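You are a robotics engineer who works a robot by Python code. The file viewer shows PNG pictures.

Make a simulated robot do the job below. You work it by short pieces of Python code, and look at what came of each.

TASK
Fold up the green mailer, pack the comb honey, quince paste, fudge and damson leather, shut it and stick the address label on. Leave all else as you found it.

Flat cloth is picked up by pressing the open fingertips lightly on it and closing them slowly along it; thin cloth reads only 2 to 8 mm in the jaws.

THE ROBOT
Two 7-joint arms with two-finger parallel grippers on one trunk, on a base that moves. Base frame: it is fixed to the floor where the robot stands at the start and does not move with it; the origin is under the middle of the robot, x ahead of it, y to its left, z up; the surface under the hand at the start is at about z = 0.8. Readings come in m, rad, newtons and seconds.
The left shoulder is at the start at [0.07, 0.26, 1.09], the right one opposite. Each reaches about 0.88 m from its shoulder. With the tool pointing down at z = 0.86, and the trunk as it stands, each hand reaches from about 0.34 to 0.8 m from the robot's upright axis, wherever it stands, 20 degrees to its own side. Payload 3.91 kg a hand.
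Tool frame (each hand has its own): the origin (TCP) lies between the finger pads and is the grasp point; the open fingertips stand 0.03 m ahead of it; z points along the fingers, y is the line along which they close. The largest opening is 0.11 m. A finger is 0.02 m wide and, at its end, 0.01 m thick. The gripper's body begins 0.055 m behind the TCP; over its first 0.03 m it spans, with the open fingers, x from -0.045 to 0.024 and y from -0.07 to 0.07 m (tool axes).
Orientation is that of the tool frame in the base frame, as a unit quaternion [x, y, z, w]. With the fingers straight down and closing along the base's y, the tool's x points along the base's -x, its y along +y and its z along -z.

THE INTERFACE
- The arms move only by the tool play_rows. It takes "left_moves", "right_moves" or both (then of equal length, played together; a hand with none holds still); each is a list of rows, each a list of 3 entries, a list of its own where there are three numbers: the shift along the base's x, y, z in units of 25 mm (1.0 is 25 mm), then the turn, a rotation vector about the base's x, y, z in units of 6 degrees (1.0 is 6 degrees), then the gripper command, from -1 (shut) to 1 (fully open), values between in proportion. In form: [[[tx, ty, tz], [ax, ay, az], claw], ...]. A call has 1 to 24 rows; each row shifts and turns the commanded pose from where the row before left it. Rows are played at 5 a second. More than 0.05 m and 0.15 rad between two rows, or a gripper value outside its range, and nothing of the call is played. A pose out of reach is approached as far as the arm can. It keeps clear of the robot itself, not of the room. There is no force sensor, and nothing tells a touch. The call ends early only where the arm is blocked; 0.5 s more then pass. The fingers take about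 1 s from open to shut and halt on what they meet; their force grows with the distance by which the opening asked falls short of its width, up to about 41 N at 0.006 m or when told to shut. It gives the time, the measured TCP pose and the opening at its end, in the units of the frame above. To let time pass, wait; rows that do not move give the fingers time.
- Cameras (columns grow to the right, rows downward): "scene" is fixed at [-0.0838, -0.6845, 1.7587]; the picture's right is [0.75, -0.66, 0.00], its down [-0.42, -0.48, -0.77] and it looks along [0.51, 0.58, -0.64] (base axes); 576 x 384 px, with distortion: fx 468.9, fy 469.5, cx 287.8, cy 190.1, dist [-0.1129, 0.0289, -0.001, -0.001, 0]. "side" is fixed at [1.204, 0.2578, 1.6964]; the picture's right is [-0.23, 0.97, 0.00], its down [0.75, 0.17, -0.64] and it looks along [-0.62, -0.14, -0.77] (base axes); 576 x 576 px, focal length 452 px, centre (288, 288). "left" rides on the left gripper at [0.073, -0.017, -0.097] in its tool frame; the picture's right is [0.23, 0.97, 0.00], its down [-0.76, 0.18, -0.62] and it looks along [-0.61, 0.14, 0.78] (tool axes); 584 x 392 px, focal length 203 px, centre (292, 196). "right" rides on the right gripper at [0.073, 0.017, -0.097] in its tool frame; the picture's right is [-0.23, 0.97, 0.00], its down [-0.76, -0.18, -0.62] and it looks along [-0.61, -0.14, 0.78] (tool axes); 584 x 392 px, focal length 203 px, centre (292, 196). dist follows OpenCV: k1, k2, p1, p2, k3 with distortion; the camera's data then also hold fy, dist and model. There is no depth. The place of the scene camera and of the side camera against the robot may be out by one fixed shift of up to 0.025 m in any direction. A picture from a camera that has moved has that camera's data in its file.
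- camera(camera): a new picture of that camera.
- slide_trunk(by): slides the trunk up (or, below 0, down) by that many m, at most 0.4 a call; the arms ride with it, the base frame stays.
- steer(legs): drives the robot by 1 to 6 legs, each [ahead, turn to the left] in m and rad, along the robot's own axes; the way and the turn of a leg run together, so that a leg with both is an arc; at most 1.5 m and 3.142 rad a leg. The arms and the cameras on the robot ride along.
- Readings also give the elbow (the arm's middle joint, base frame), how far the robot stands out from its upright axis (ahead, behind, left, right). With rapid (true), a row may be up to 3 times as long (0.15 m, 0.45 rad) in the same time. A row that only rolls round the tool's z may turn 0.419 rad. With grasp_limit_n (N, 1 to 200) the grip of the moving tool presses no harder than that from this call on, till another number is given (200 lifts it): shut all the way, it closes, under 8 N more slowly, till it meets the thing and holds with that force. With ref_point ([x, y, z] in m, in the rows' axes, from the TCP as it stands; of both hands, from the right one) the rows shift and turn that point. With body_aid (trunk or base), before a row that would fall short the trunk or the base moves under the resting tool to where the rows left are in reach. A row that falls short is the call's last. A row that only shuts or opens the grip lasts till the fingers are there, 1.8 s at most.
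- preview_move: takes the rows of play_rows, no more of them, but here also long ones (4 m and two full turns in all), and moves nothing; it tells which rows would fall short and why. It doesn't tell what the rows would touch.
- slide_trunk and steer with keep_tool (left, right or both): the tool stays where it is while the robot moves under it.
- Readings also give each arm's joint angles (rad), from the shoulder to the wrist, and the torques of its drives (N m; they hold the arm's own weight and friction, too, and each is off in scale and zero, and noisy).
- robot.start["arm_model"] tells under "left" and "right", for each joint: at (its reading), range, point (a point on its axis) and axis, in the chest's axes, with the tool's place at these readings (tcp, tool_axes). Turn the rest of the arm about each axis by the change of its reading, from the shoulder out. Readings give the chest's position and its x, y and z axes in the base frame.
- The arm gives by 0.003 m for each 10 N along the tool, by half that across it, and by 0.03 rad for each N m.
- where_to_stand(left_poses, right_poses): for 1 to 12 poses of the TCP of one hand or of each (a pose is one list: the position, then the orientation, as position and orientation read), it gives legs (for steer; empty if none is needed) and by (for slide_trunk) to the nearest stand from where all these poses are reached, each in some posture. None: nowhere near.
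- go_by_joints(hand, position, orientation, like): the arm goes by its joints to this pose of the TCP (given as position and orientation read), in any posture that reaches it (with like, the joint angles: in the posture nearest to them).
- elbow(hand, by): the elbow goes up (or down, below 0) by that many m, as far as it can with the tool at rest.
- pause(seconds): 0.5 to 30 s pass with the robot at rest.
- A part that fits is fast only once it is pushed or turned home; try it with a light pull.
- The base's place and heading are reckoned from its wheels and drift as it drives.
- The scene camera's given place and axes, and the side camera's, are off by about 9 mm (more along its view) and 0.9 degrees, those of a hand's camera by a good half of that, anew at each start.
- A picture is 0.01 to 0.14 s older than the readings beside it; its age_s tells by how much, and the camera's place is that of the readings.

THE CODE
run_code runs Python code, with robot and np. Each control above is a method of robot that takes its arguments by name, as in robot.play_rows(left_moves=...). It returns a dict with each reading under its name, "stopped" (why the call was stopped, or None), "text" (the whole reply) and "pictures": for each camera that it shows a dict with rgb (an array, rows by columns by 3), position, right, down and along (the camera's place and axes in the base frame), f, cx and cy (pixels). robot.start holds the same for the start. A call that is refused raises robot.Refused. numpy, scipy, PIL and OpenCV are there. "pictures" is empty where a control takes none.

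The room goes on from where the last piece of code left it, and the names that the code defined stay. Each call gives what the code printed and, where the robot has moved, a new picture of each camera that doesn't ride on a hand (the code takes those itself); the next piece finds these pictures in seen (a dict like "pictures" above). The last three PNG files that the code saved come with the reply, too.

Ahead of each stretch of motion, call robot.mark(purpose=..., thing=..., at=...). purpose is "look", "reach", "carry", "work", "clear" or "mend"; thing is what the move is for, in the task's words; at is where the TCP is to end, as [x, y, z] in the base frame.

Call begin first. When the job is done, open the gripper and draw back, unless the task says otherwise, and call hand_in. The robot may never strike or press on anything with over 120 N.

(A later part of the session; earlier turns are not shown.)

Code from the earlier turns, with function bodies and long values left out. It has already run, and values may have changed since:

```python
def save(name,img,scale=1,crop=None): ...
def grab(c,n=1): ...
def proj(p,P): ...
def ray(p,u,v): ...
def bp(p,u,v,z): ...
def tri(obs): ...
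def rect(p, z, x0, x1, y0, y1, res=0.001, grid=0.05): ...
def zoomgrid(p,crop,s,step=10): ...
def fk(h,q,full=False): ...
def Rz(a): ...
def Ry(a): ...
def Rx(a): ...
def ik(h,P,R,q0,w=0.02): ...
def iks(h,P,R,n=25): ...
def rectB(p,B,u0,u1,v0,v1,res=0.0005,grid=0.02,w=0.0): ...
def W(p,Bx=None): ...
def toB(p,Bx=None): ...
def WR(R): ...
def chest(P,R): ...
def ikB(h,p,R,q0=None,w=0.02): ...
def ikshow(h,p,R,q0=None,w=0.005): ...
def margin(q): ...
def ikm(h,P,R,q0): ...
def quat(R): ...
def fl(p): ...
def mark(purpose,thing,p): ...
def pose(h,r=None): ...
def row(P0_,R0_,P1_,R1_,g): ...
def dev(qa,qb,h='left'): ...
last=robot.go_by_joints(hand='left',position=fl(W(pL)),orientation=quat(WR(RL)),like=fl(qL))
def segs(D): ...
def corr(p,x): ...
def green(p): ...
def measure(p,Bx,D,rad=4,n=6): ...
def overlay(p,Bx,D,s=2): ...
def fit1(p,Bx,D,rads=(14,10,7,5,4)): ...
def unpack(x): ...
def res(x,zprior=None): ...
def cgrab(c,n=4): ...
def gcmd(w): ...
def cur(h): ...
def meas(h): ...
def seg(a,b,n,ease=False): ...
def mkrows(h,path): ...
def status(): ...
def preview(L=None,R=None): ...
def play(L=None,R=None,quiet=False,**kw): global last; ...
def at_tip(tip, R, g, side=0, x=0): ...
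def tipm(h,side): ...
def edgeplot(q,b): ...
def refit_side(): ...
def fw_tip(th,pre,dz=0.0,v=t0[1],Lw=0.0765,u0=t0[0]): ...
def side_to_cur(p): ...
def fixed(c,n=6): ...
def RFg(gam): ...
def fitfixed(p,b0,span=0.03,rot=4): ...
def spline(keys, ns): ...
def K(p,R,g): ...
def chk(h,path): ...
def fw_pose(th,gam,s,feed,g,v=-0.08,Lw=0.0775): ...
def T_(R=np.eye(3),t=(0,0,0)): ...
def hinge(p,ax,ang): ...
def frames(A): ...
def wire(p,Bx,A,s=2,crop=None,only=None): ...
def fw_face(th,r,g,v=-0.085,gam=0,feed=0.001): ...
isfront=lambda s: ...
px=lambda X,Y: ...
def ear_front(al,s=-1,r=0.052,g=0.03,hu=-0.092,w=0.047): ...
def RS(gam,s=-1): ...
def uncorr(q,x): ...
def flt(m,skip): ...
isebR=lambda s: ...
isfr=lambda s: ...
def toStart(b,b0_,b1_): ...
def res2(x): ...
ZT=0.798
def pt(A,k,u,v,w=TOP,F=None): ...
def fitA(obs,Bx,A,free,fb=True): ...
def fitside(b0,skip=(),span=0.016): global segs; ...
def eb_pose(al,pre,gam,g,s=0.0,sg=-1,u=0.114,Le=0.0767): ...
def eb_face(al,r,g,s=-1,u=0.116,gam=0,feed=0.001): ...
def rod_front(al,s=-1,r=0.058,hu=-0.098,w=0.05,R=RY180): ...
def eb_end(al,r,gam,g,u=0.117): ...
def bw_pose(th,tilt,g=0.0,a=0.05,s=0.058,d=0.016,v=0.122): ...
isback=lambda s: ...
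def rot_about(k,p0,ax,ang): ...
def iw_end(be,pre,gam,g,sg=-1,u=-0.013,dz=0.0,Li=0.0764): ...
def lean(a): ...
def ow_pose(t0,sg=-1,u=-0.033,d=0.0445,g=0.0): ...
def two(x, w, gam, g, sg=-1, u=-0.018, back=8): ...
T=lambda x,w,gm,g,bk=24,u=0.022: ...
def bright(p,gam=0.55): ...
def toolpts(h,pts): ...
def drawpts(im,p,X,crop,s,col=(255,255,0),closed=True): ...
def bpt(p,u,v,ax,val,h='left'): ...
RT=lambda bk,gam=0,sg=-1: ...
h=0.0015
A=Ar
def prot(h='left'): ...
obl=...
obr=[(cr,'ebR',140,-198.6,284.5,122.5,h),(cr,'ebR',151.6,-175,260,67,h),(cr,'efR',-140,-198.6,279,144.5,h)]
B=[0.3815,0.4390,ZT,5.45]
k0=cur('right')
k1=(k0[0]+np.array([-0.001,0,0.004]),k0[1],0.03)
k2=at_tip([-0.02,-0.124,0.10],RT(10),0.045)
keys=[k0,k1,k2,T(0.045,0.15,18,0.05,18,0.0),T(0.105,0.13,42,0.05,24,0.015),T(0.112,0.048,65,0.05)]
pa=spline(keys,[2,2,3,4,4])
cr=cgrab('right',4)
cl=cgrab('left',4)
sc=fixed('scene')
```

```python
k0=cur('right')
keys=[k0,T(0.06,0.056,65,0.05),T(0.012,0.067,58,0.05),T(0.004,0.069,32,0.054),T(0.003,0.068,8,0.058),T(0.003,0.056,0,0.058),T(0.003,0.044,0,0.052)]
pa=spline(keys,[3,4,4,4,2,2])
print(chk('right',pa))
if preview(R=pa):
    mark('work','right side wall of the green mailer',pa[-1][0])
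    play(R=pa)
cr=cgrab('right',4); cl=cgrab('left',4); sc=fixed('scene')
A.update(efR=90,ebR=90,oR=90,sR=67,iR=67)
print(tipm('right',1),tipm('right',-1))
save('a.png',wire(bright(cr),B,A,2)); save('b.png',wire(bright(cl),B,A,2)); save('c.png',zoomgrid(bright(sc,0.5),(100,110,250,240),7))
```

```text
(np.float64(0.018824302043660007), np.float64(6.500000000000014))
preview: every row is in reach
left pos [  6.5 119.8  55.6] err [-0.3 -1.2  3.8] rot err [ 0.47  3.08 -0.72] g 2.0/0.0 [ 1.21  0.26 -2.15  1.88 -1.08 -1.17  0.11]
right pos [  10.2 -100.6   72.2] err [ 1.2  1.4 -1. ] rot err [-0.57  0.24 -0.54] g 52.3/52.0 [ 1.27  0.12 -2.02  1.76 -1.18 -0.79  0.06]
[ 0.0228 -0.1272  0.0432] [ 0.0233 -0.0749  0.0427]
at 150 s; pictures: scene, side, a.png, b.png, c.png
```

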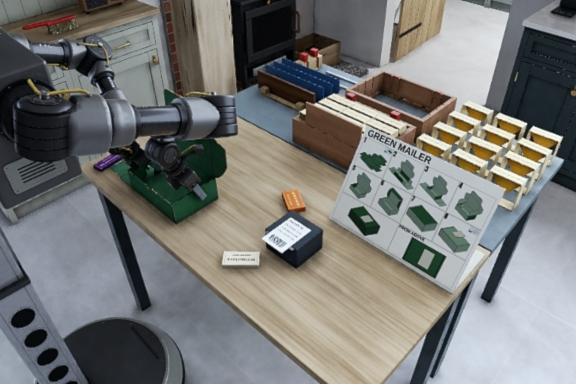

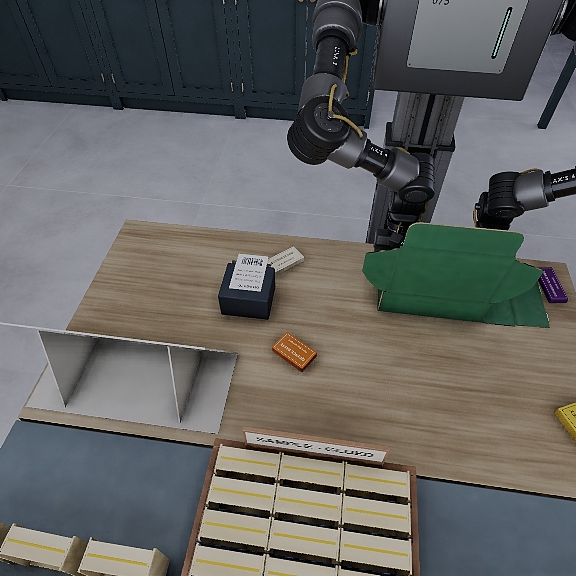

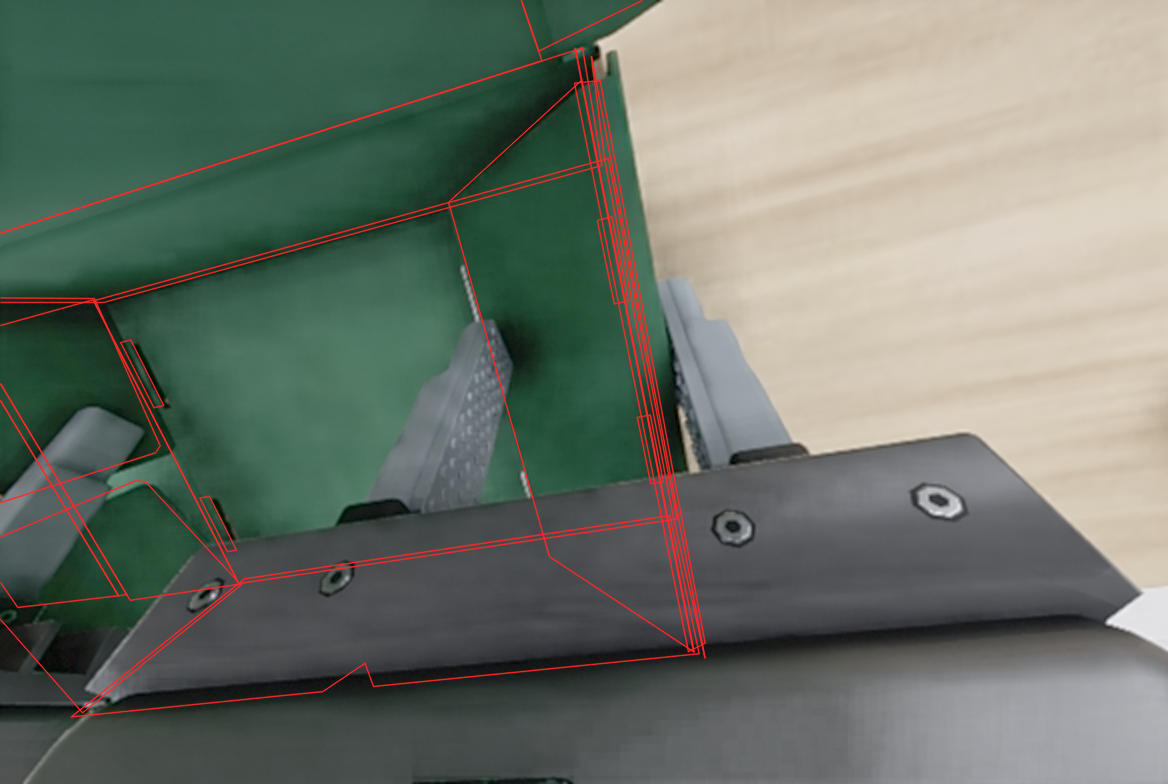

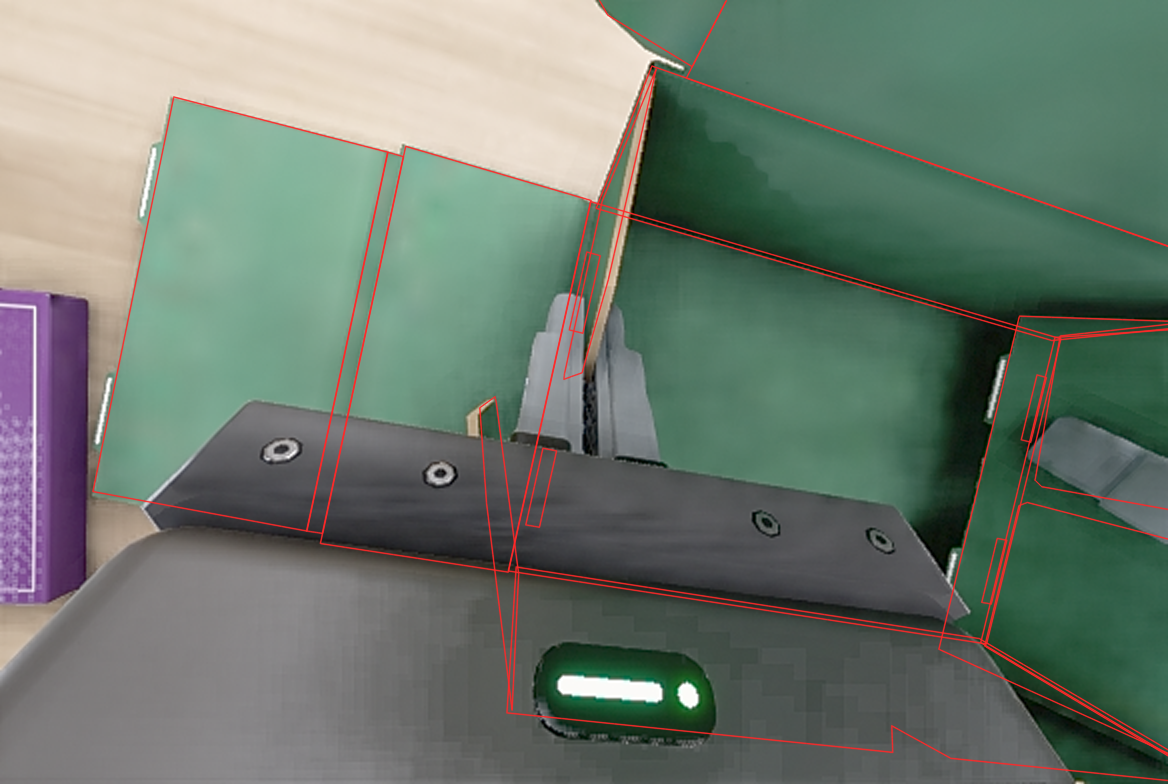

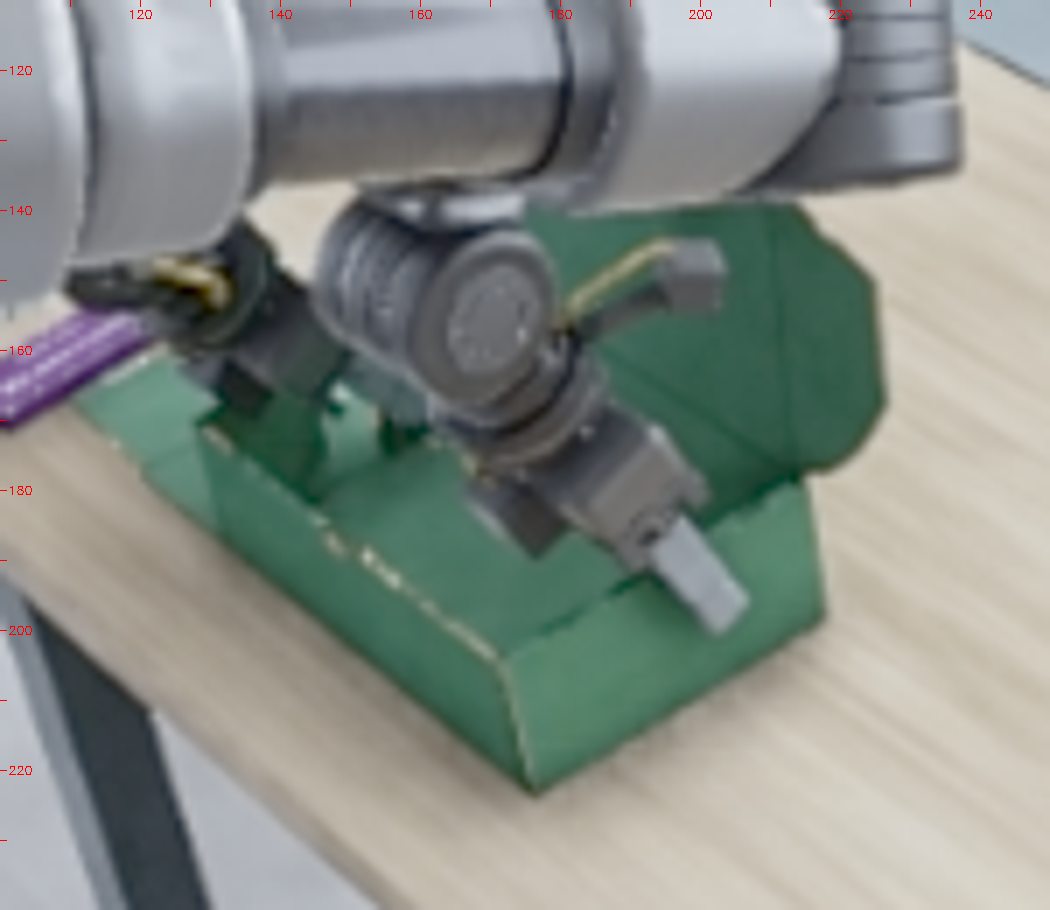

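```python
k0=cur('right')
keys=[k0,T(0.003,0.034,0,0.042),T(0.003,0.028,0,0.030),T(0.0025,0.027,0,0.018),T(-0.001,0.027,0,0.004),T(-0.002,0.027,0,0.0)]
pa=spline(keys,[2,2,2,2,1]); pa+=[pa[-1]]
mark('work','right inner wall of the green mailer',pa[-1][0])
play(R=pa)
cr=cgrab('right',4); cl=cgrab('left',6); sc=fixed('scene')
A.update(sR=90,iR=90)
print(tipm('right',1),tipm('right',-1))
save('a.png',wire(bright(cr),B,A,2)); save('b.png',zoomgrid(bright(cl,0.4),(440,130,584,340),5)); save('c.png',zoomgrid(bright(cr,0.5),(230,20,370,260),4))
```

```text
left pos [  6.  120.9  54.6] err [-0.8 -0.1  2.8] rot err [ 0.51  3.34 -0.83] g 2.0/0.0 [ 1.21  0.27 -2.15  1.88 -1.08 -1.16  0.11]
right pos [   8.4 -122.1   59.2] err [-0.5  0.9  3. ] rot err [-0.28  0.09 -0.24] g 8.7/0.0 [ 1.25  0.18 -2.04  1.76 -1.1  -0.82 -0.03]
[ 0.0214 -0.1266  0.03  ] [ 0.0214 -0.1179  0.0299]
at 152 s; pictures: scene, side, a.png, b.png, c.png
```

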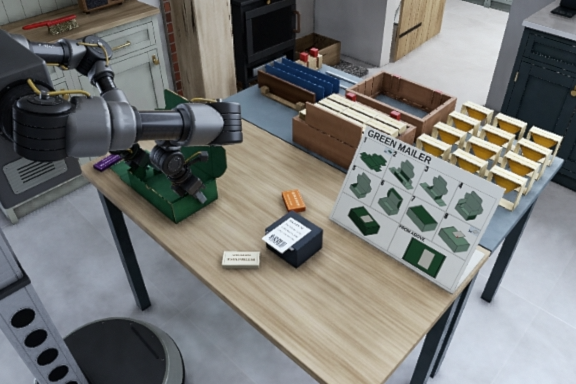

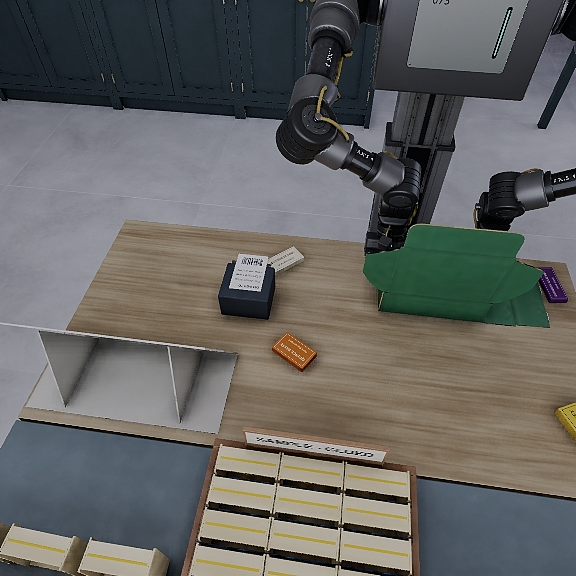

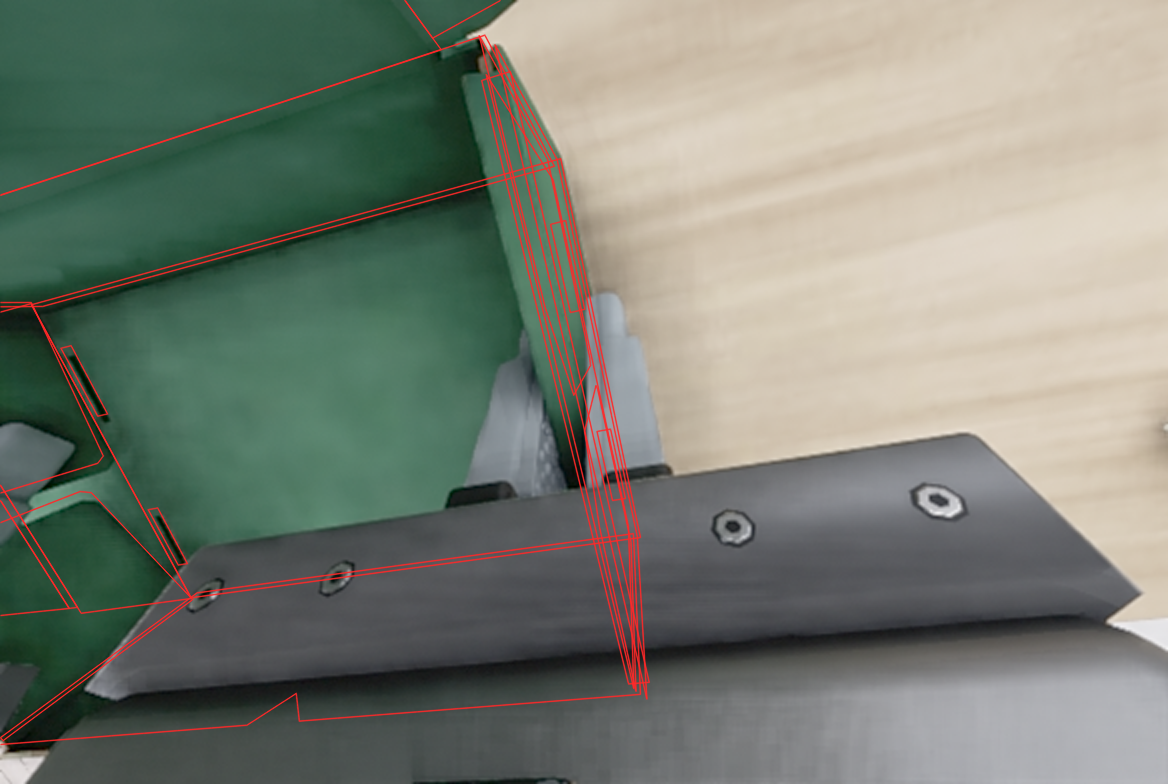

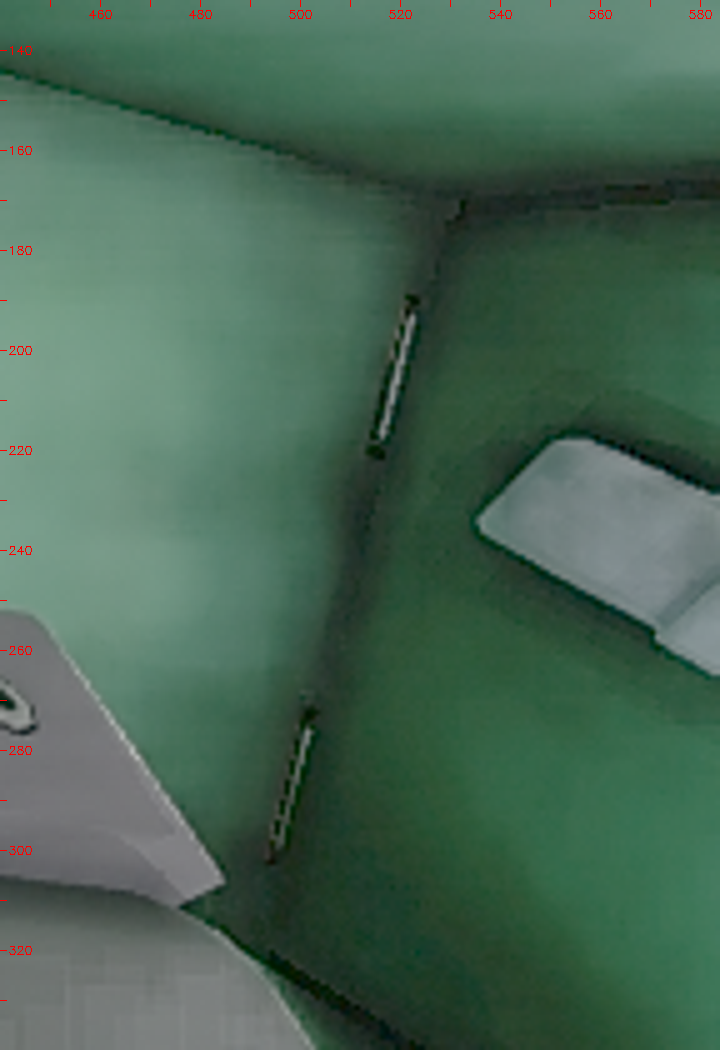

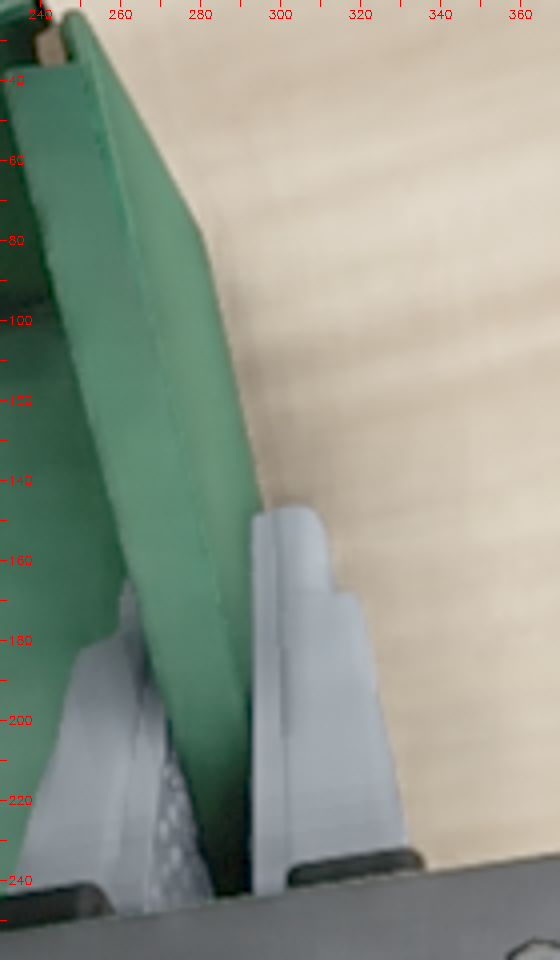

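```python
k0=cur('right')
k1=T(-0.002,0.0165,0,0.0,29,0.026)
pa=[k0]+seg(k0,k1,4,True)+[k1]
mark('work','right inner wall of the green mailer',k1[0])
play(R=pa,grasp_limit_n=6)
print(np.round(toB(prot('right'))*1e3,1), last['right_joint torques'],tipm('right',1))
cr=cgrab('right',4); cl=cgrab('left',6)
save('a.png',wire(bright(cr),B,A,2)); save('b.png',zoomgrid(bright(cl,0.4),(440,130,584,340),5))
```

```text
left pos [  6.  120.9  54.6] err [-0.8 -0.1  2.8] rot err [ 0.51  3.34 -0.83] g 2.0/0.0 [ 1.21  0.26 -2.16  1.88 -1.08 -1.16  0.11]
right pos [   8.8 -121.3   48.8] err [-1.7  1.7  4.3] rot err [-0.37  1.33 -0.12] g 9.3/0.0 [ 1.23  0.17 -2.07  1.75 -1.06 -0.92 -0.04]
[[ -58.4 -103.    80. ]
 [ -58.5 -139.    80.3]
 [ -74.2 -138.7  110.4]
 [ -74.2 -102.7  110.2]] [11.26, 0.17, 2.47, 1.46, 0.08, 0.26, -0.06] [ 0.0237 -0.1261  0.0205]
at 153 s; pictures: scene, side, a.png, b.png
```

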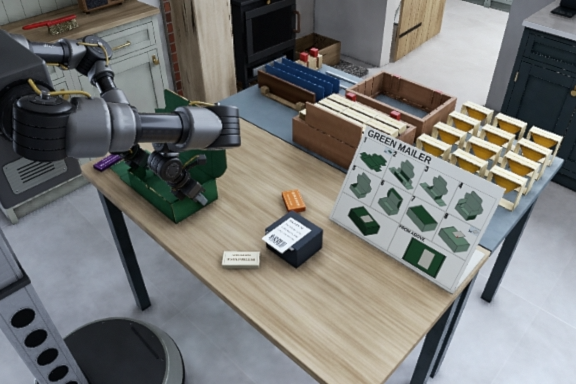

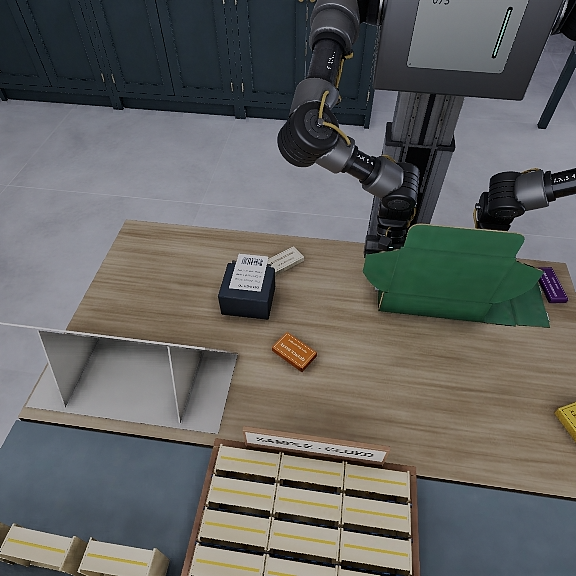

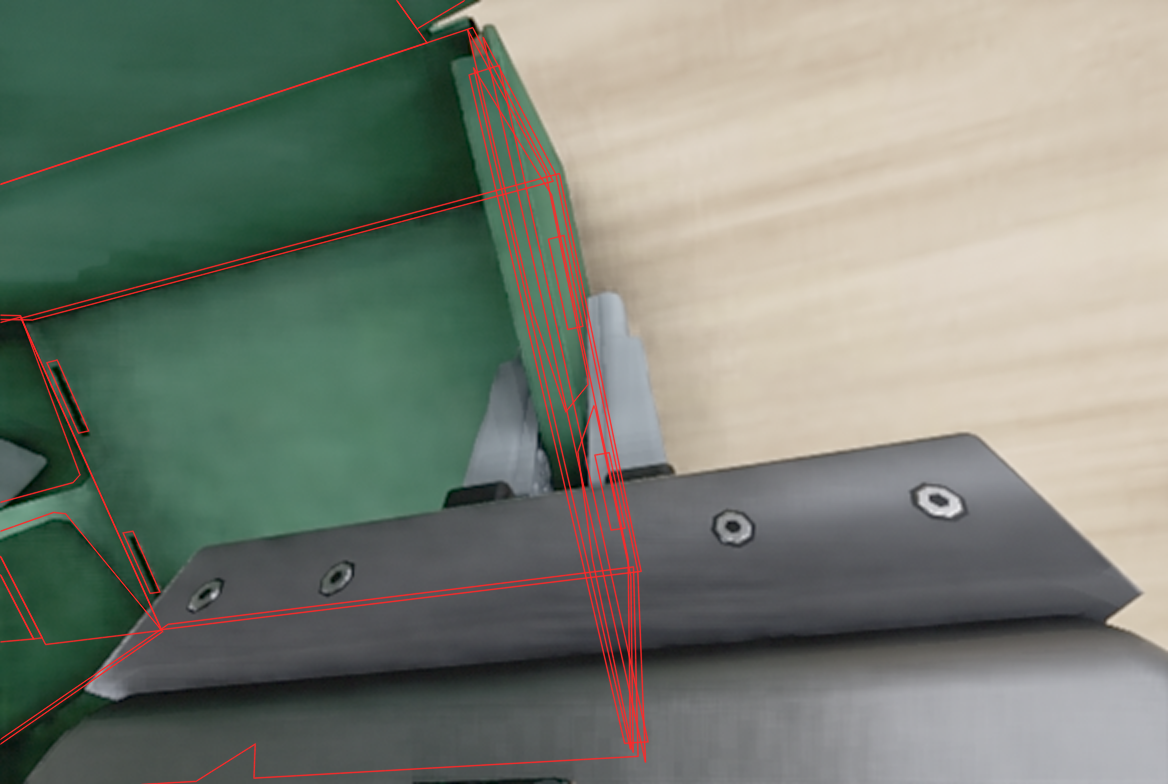

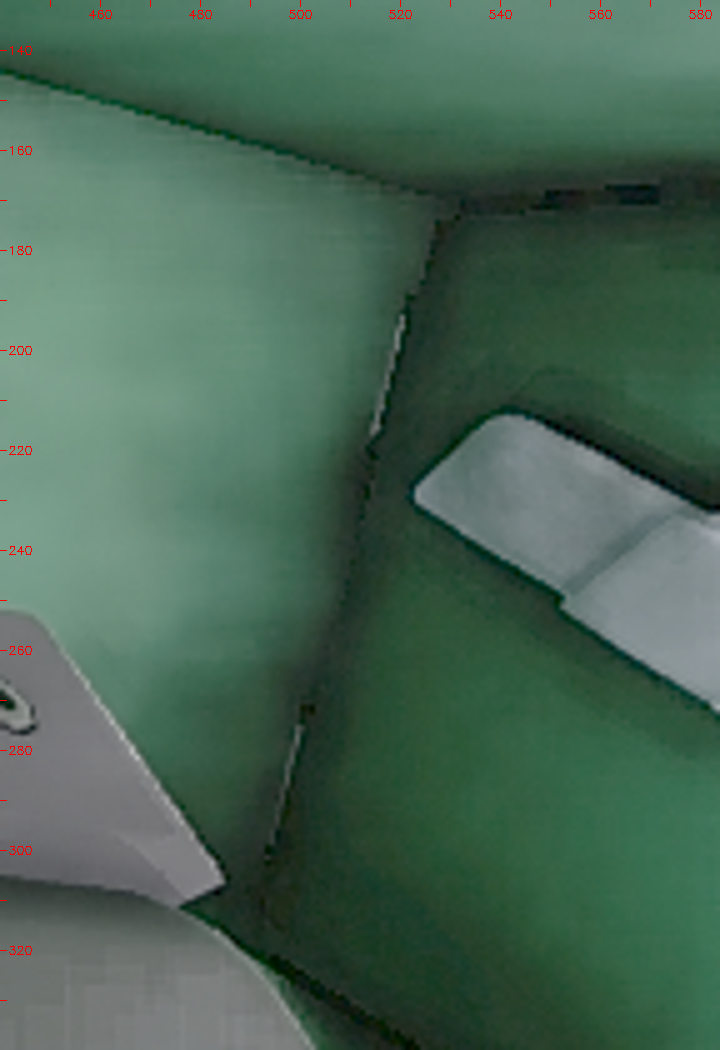

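```python
k0=cur('right')
k1=at_tip([0.026,-0.123,0.028],RT(29),0.03)
mark('work','right inner wall of the green mailer',k1[0])
play(R=[(k0[0],k0[1],0.02)]+seg((k0[0],k0[1],0.02),k1,2),grasp_limit_n=200)
cr=cgrab('right',4); cl=cgrab('left',6); sc=fixed('scene')
save('a.png',wire(bright(cr),B,A,2)); save('b.png',zoomgrid(bright(cl,0.4),(440,130,584,340),5)); save('c.png',zoomgrid(bright(sc,0.5),(100,110,250,240),7))
```

```text
left pos [  5.7 120.5  54.8] err [-1.1 -0.5  3. ] rot err [ 0.44  2.97 -0.98] g 2.0/0.0 [ 1.22  0.26 -2.16  1.89 -1.08 -1.17  0.11]
right pos [   9.7 -122.8   56.4] err [-0.8  0.2  0.4] rot err [-0.63  0.51 -0.17] g 30.6/30.0 [ 1.23  0.17 -2.06  1.77 -1.1  -0.93 -0.01]
at 155 s; pictures: scene, side, a.png, b.png, c.png
```

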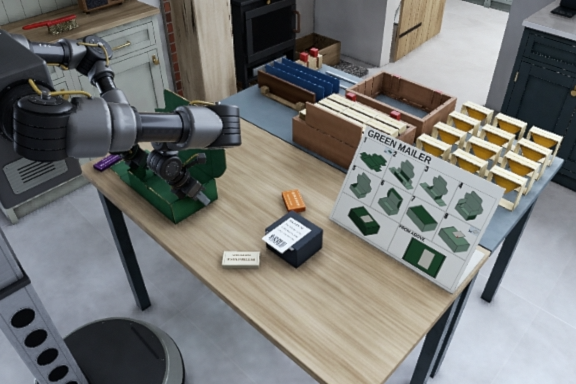

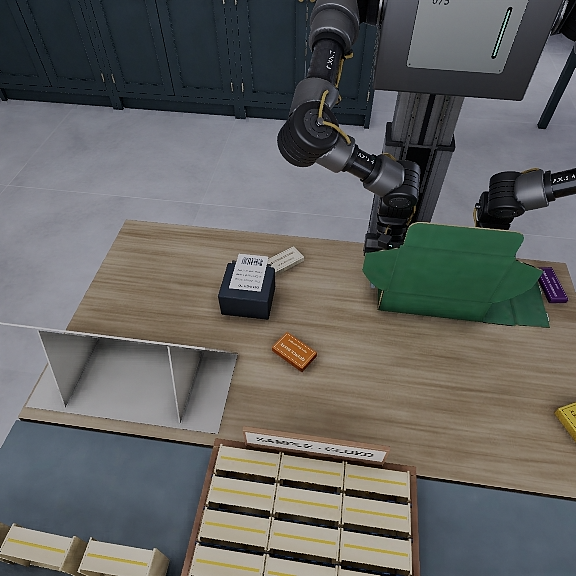

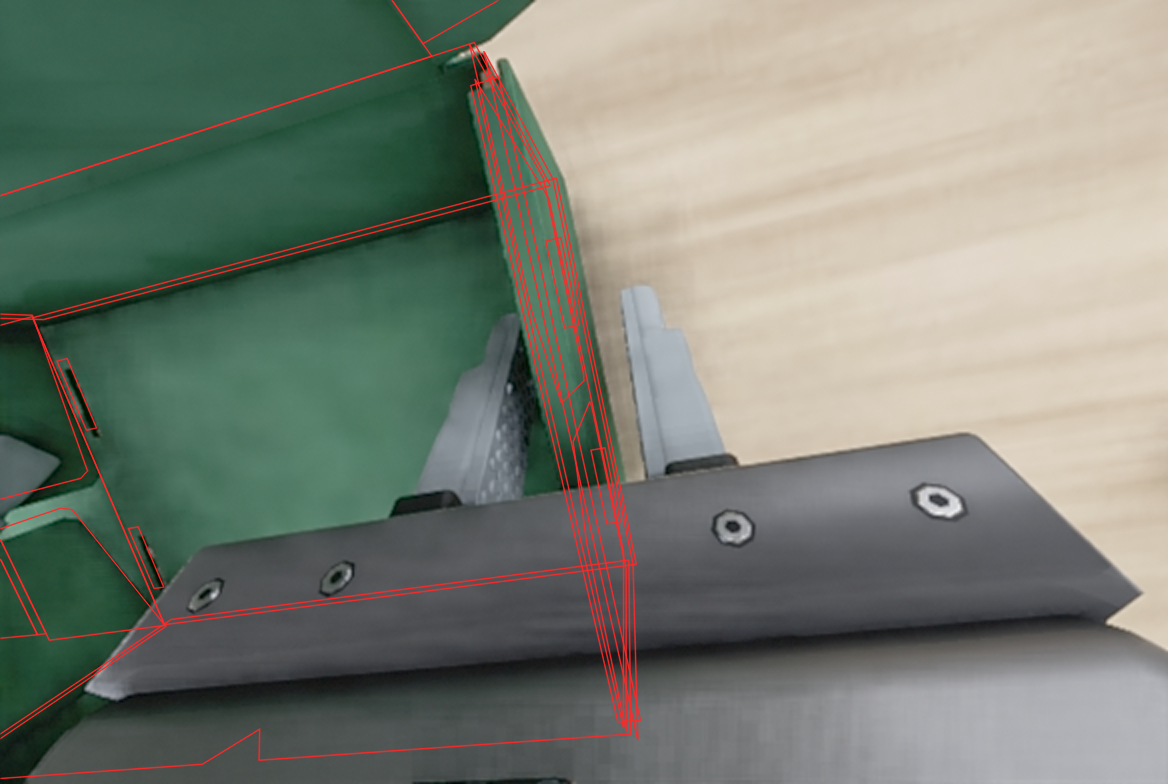

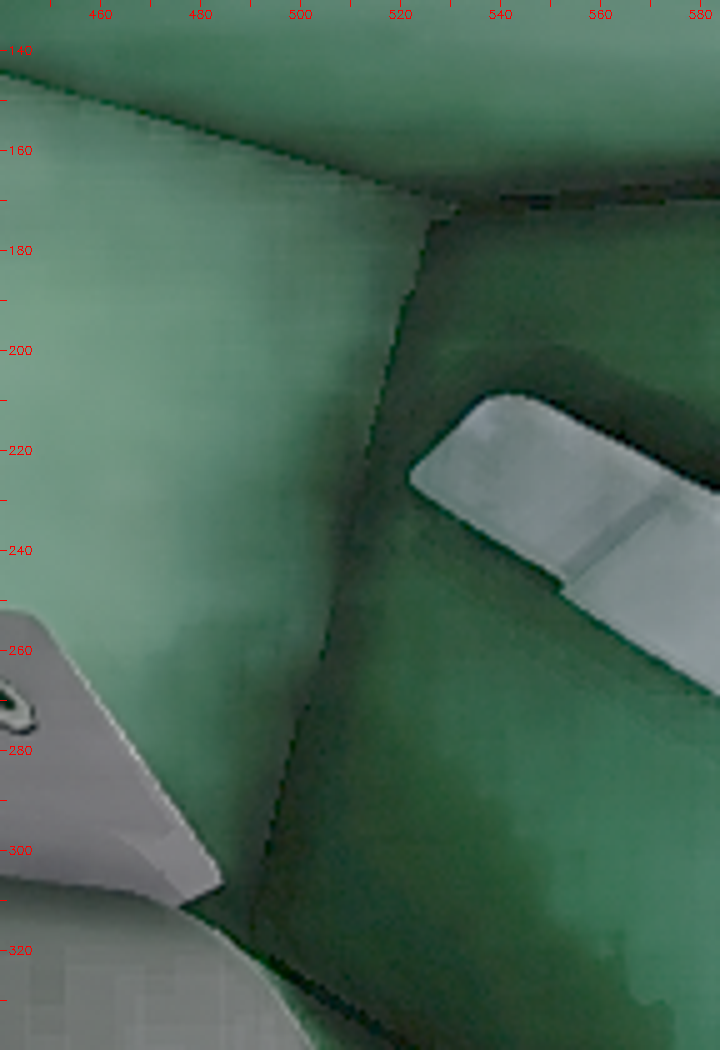

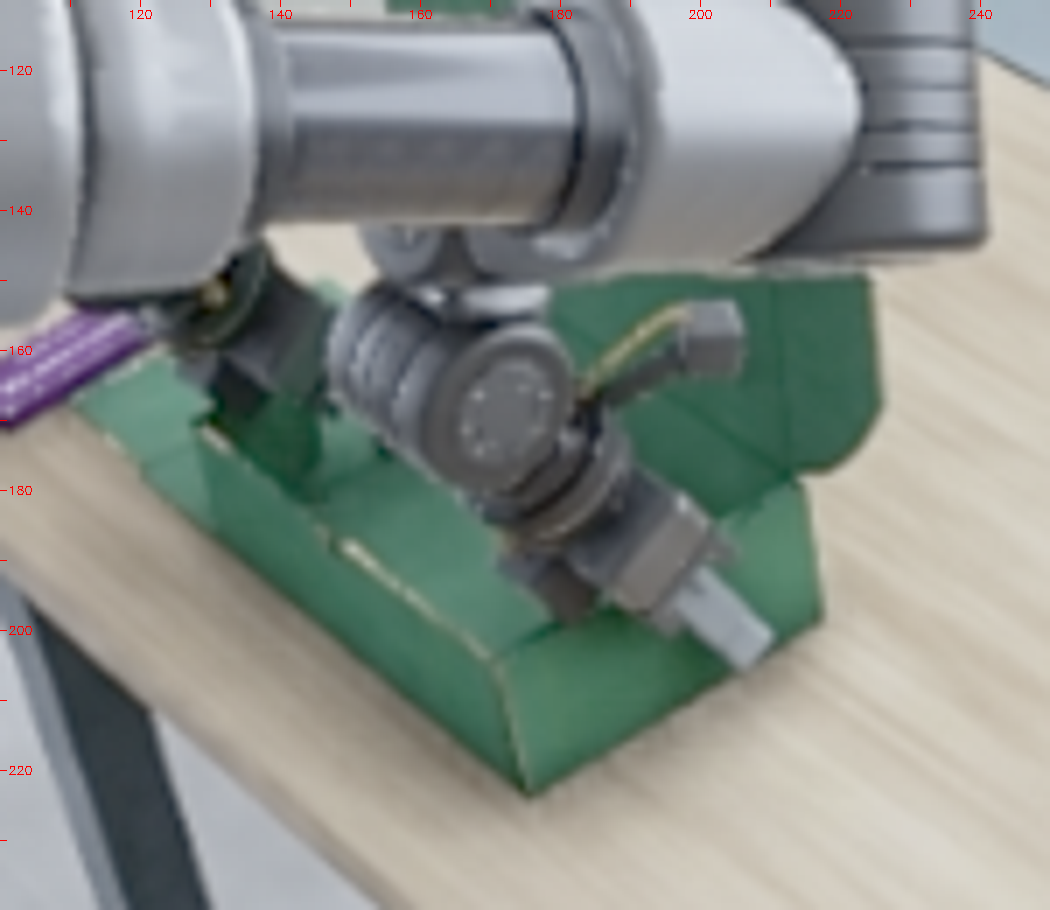

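```python
cl=cgrab('left',6); sd=fixed('side')
a=rectB(bright(cl),B,-0.14,0.12,0.12,0.40,0.0004); b=rectB(bright(sd),B,-0.16,0.12,0.12,0.42,0.0004)
save('a.png',a); save('b.png',b)
print(cur('left'),cur('right'))
```

```text
(array([0.0068, 0.121 , 0.0518]), array([[ 0.7665,  0.0445,  0.6407],
       [ 0.0395, -0.999 ,  0.0222],
       [ 0.641 ,  0.0082, -0.7675]]), 0.0) (array([ 0.0105, -0.123 ,  0.056 ]), array([[ 0.8746, -0.    ,  0.4848],
       [-0.    , -1.    ,  0.    ],
       [ 0.4848, -0.    , -0.8746]]), 0.03)
at 155 s; pictures: a.png, b.png
```

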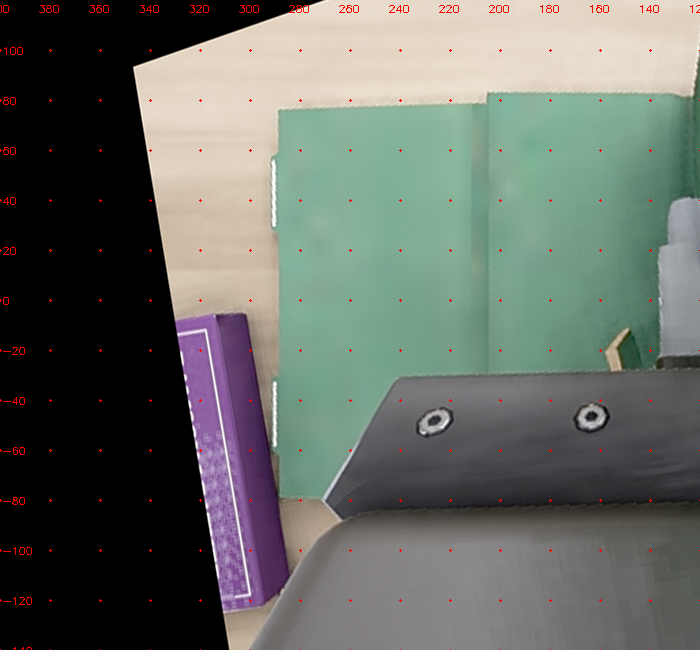

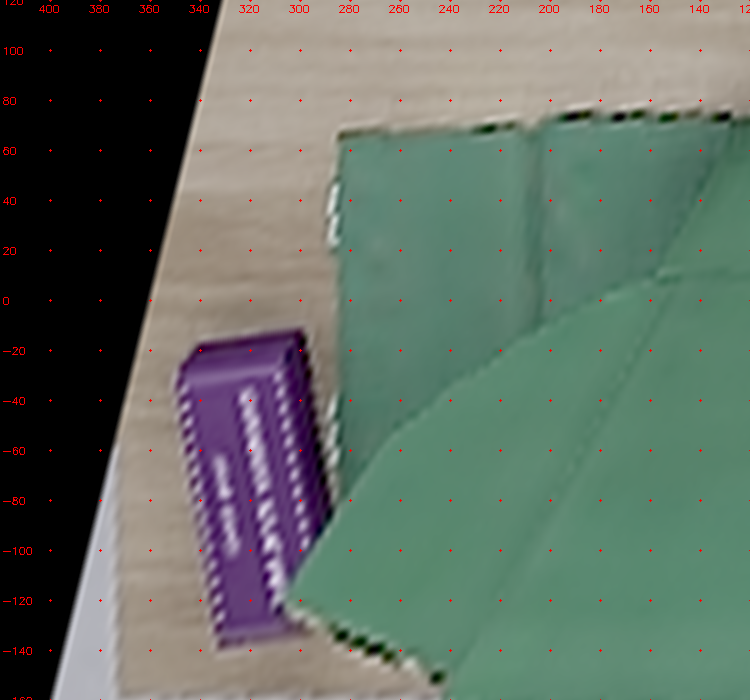

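```python
r0=cur('right'); r1=at_tip([0.026,-0.1235,0.028],RT(29),0.0)
mark('reach','left side wall of the green mailer',iw_end(0,-0.007,3.8,0.10,1,0.012,0.02)[0])
l0=cur('left')
l1=(l0[0]+np.array([0,0,0.005]),l0[1],0.0)
l2=(l0[0]+np.array([0,0.004,0.012]),l0[1],0.025)
keys=[l0,l1,l2,at_tip([0.02,0.135,0.10],RT(30),0.04),at_tip([0.014,0.205,0.10],RT(18),0.08),iw_end(0,-0.008,3.8,0.10,1,0.012,0.05),iw_end(0,-0.007,3.8,0.10,1,0.012,0.02)]
pl=spline(keys,[2,2,3,2,3,2]); pr=[r1]*len(pl)
print(chk('left',pl))
if preview(L=pl,R=pr): play(L=pl,R=pr)
cr=cgrab('right',4); cl=cgrab('left',6)
A.update(b=86,f=86,efL=70,ebL=70)
save('a.png',wire(bright(cl),B,A,2)); save('b.png',wire(bright(cr),B,A,2)); save('c.png',rectB(bright(cl),B,-0.10,0.10,0.12,0.36,0.0003,w=0.003))
```

```text
(np.float64(0.038298286790607615), np.float64(6.131168379448598))
preview: every row is in reach
left pos [ 11.2 242.6  55.1] err [-0.8 -0.5 -1.1] rot err [-0.29  0.86 -0.66] g 100.1/100.0 [ 1.3   0.66 -2.    1.7  -0.94 -0.24 -0.56]
right pos [  10.1 -122.6   56.2] err [-0.4  0.9  0.2] rot err [-0.29  0.75 -0.09] g 9.0/0.0 [ 1.23  0.18 -2.06  1.77 -1.08 -0.93 -0.02]
at 159 s; pictures: scene, side, a.png, b.png, c.png
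```

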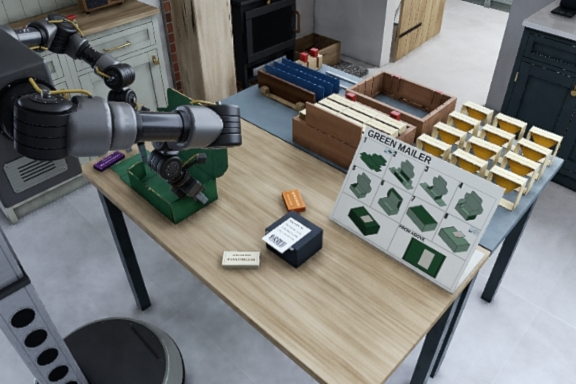

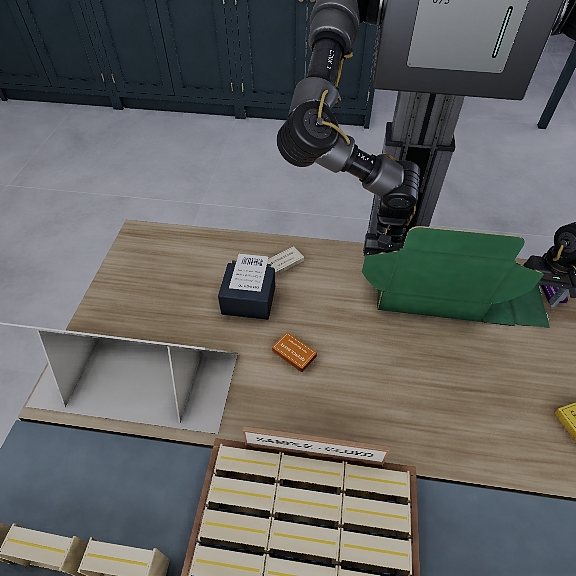

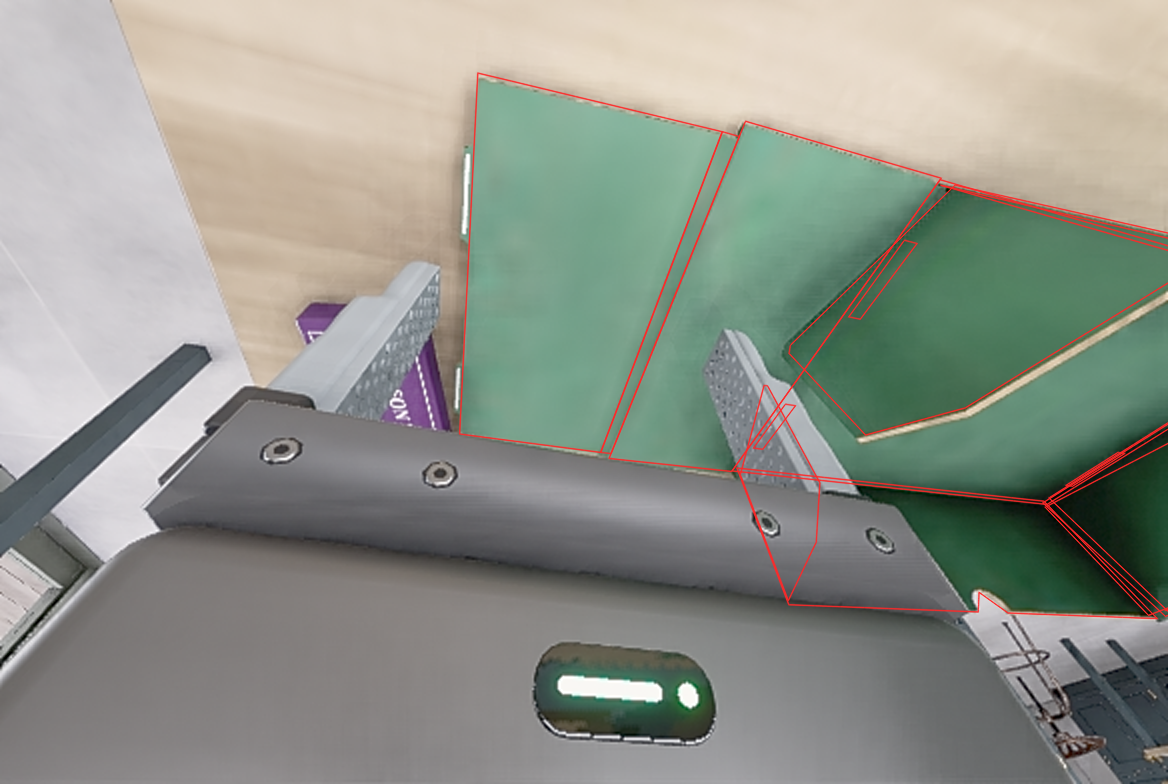

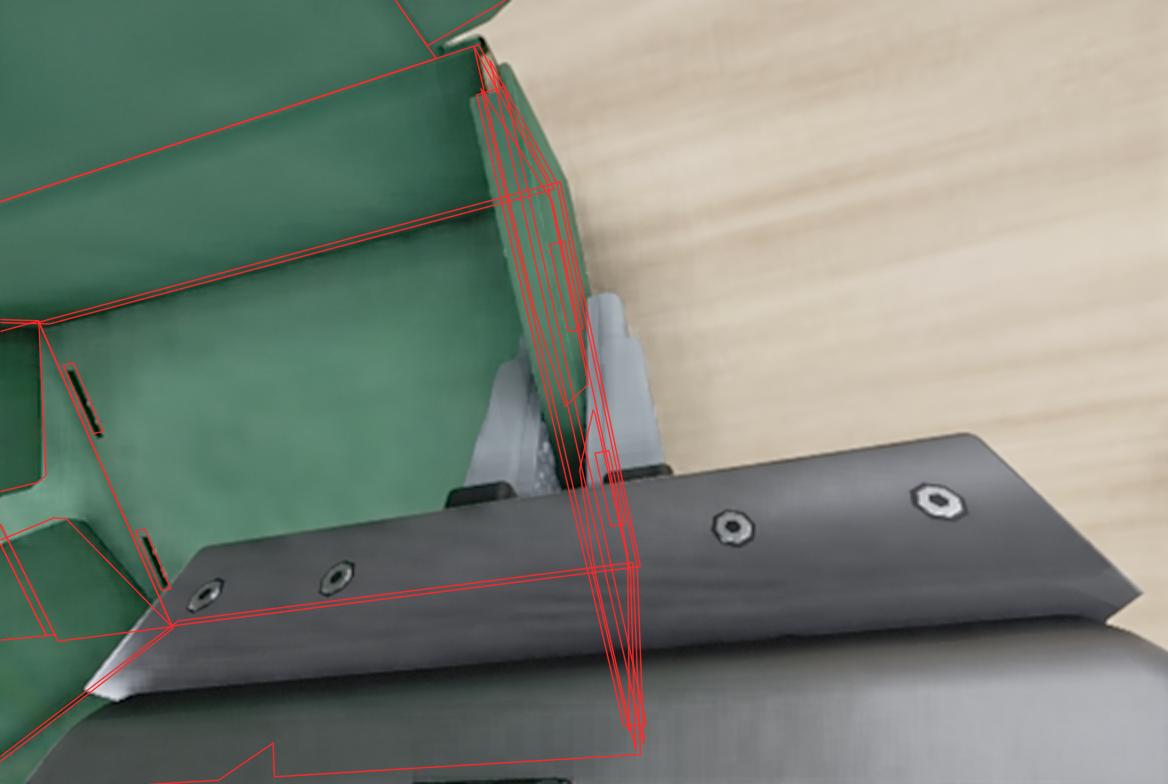

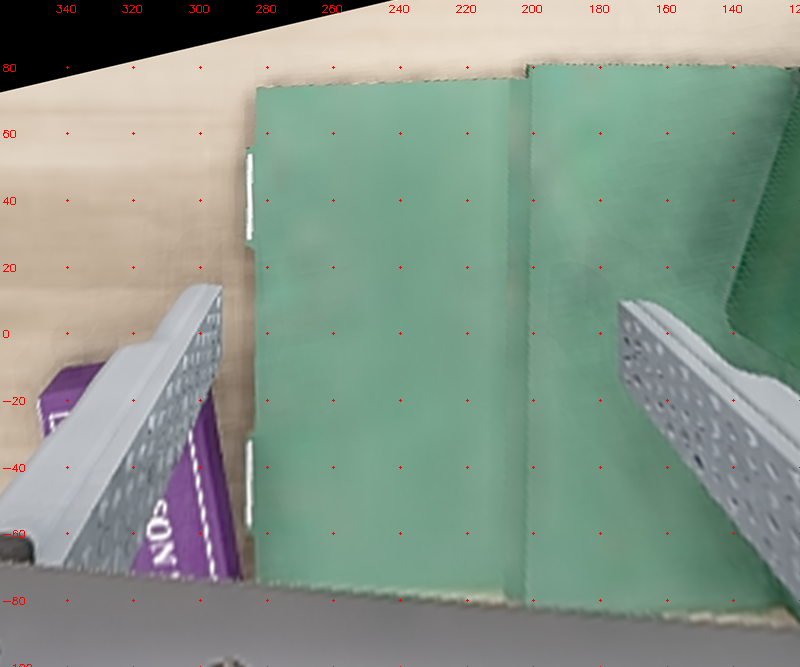

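```python
def iwl(be,pre,gam,g,back=0,u=0.011,dz=0.0,sg=1,Li=0.0762):
    b=np.radians(be); r=Li-pre
    return at_tip([u,sg*(0.2015+0.006*np.cos(b/2)+r*np.cos(b)),0.001+0.006*np.sin(b/2)+r*np.sin(b)+dz],RT(back,gam,sg),g,-sg)
l0=cur('left')
pl=seg(l0,iwl(0,-0.005,3.8,0.10,dz=-0.002),3,'out')+[iwl(0,0.0,3.8,0.10,dz=-0.002),iwl(0,0.005,3.8,0.10,dz=-0.002)]
pl+=[iwl(be,0.005,gm,0.10,dz=dz) for be,gm,dz in ((2,4,-0.0018),(6,4.5,-0.0015),(12,6,-0.001),(20,8,-0.001),(29,10,-0.001),(38,12,-0.001),(47,14,-0.001))]
print(chk('left',pl))
if preview(L=pl):
    mark('work','left inner wall of the green mailer',pl[-1][0])
    play(L=pl)
cr=cgrab('right',4); cl=cgrab('left',6)
A.update(sL=23.5,iL=23.5)
save('a.png',wire(bright(cl),B,A,2)); save('b.png',wire(bright(cr),B,A,2))
```

```text
(np.float64(0.01263030485797004), np.float64(2.0000000000000013))
preview: every row is in reach
left pos [  9.1 215.2  96.7] err [-1.9  0.4 -0.9] rot err [ 0.23  0.48 -0.54] g 100.5/100.0 [ 1.35  0.74 -1.95  1.82 -0.88 -0.16 -0.56]
right pos [  11.6 -124.1   56.1] err [ 1.1 -0.6  0.1] rot err [-0.5   0.98 -0.14] g 9.0/0.0 [ 1.23  0.18 -2.06  1.77 -1.09 -0.92 -0.02]
at 162 s; pictures: scene, side, a.png, b.png
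```

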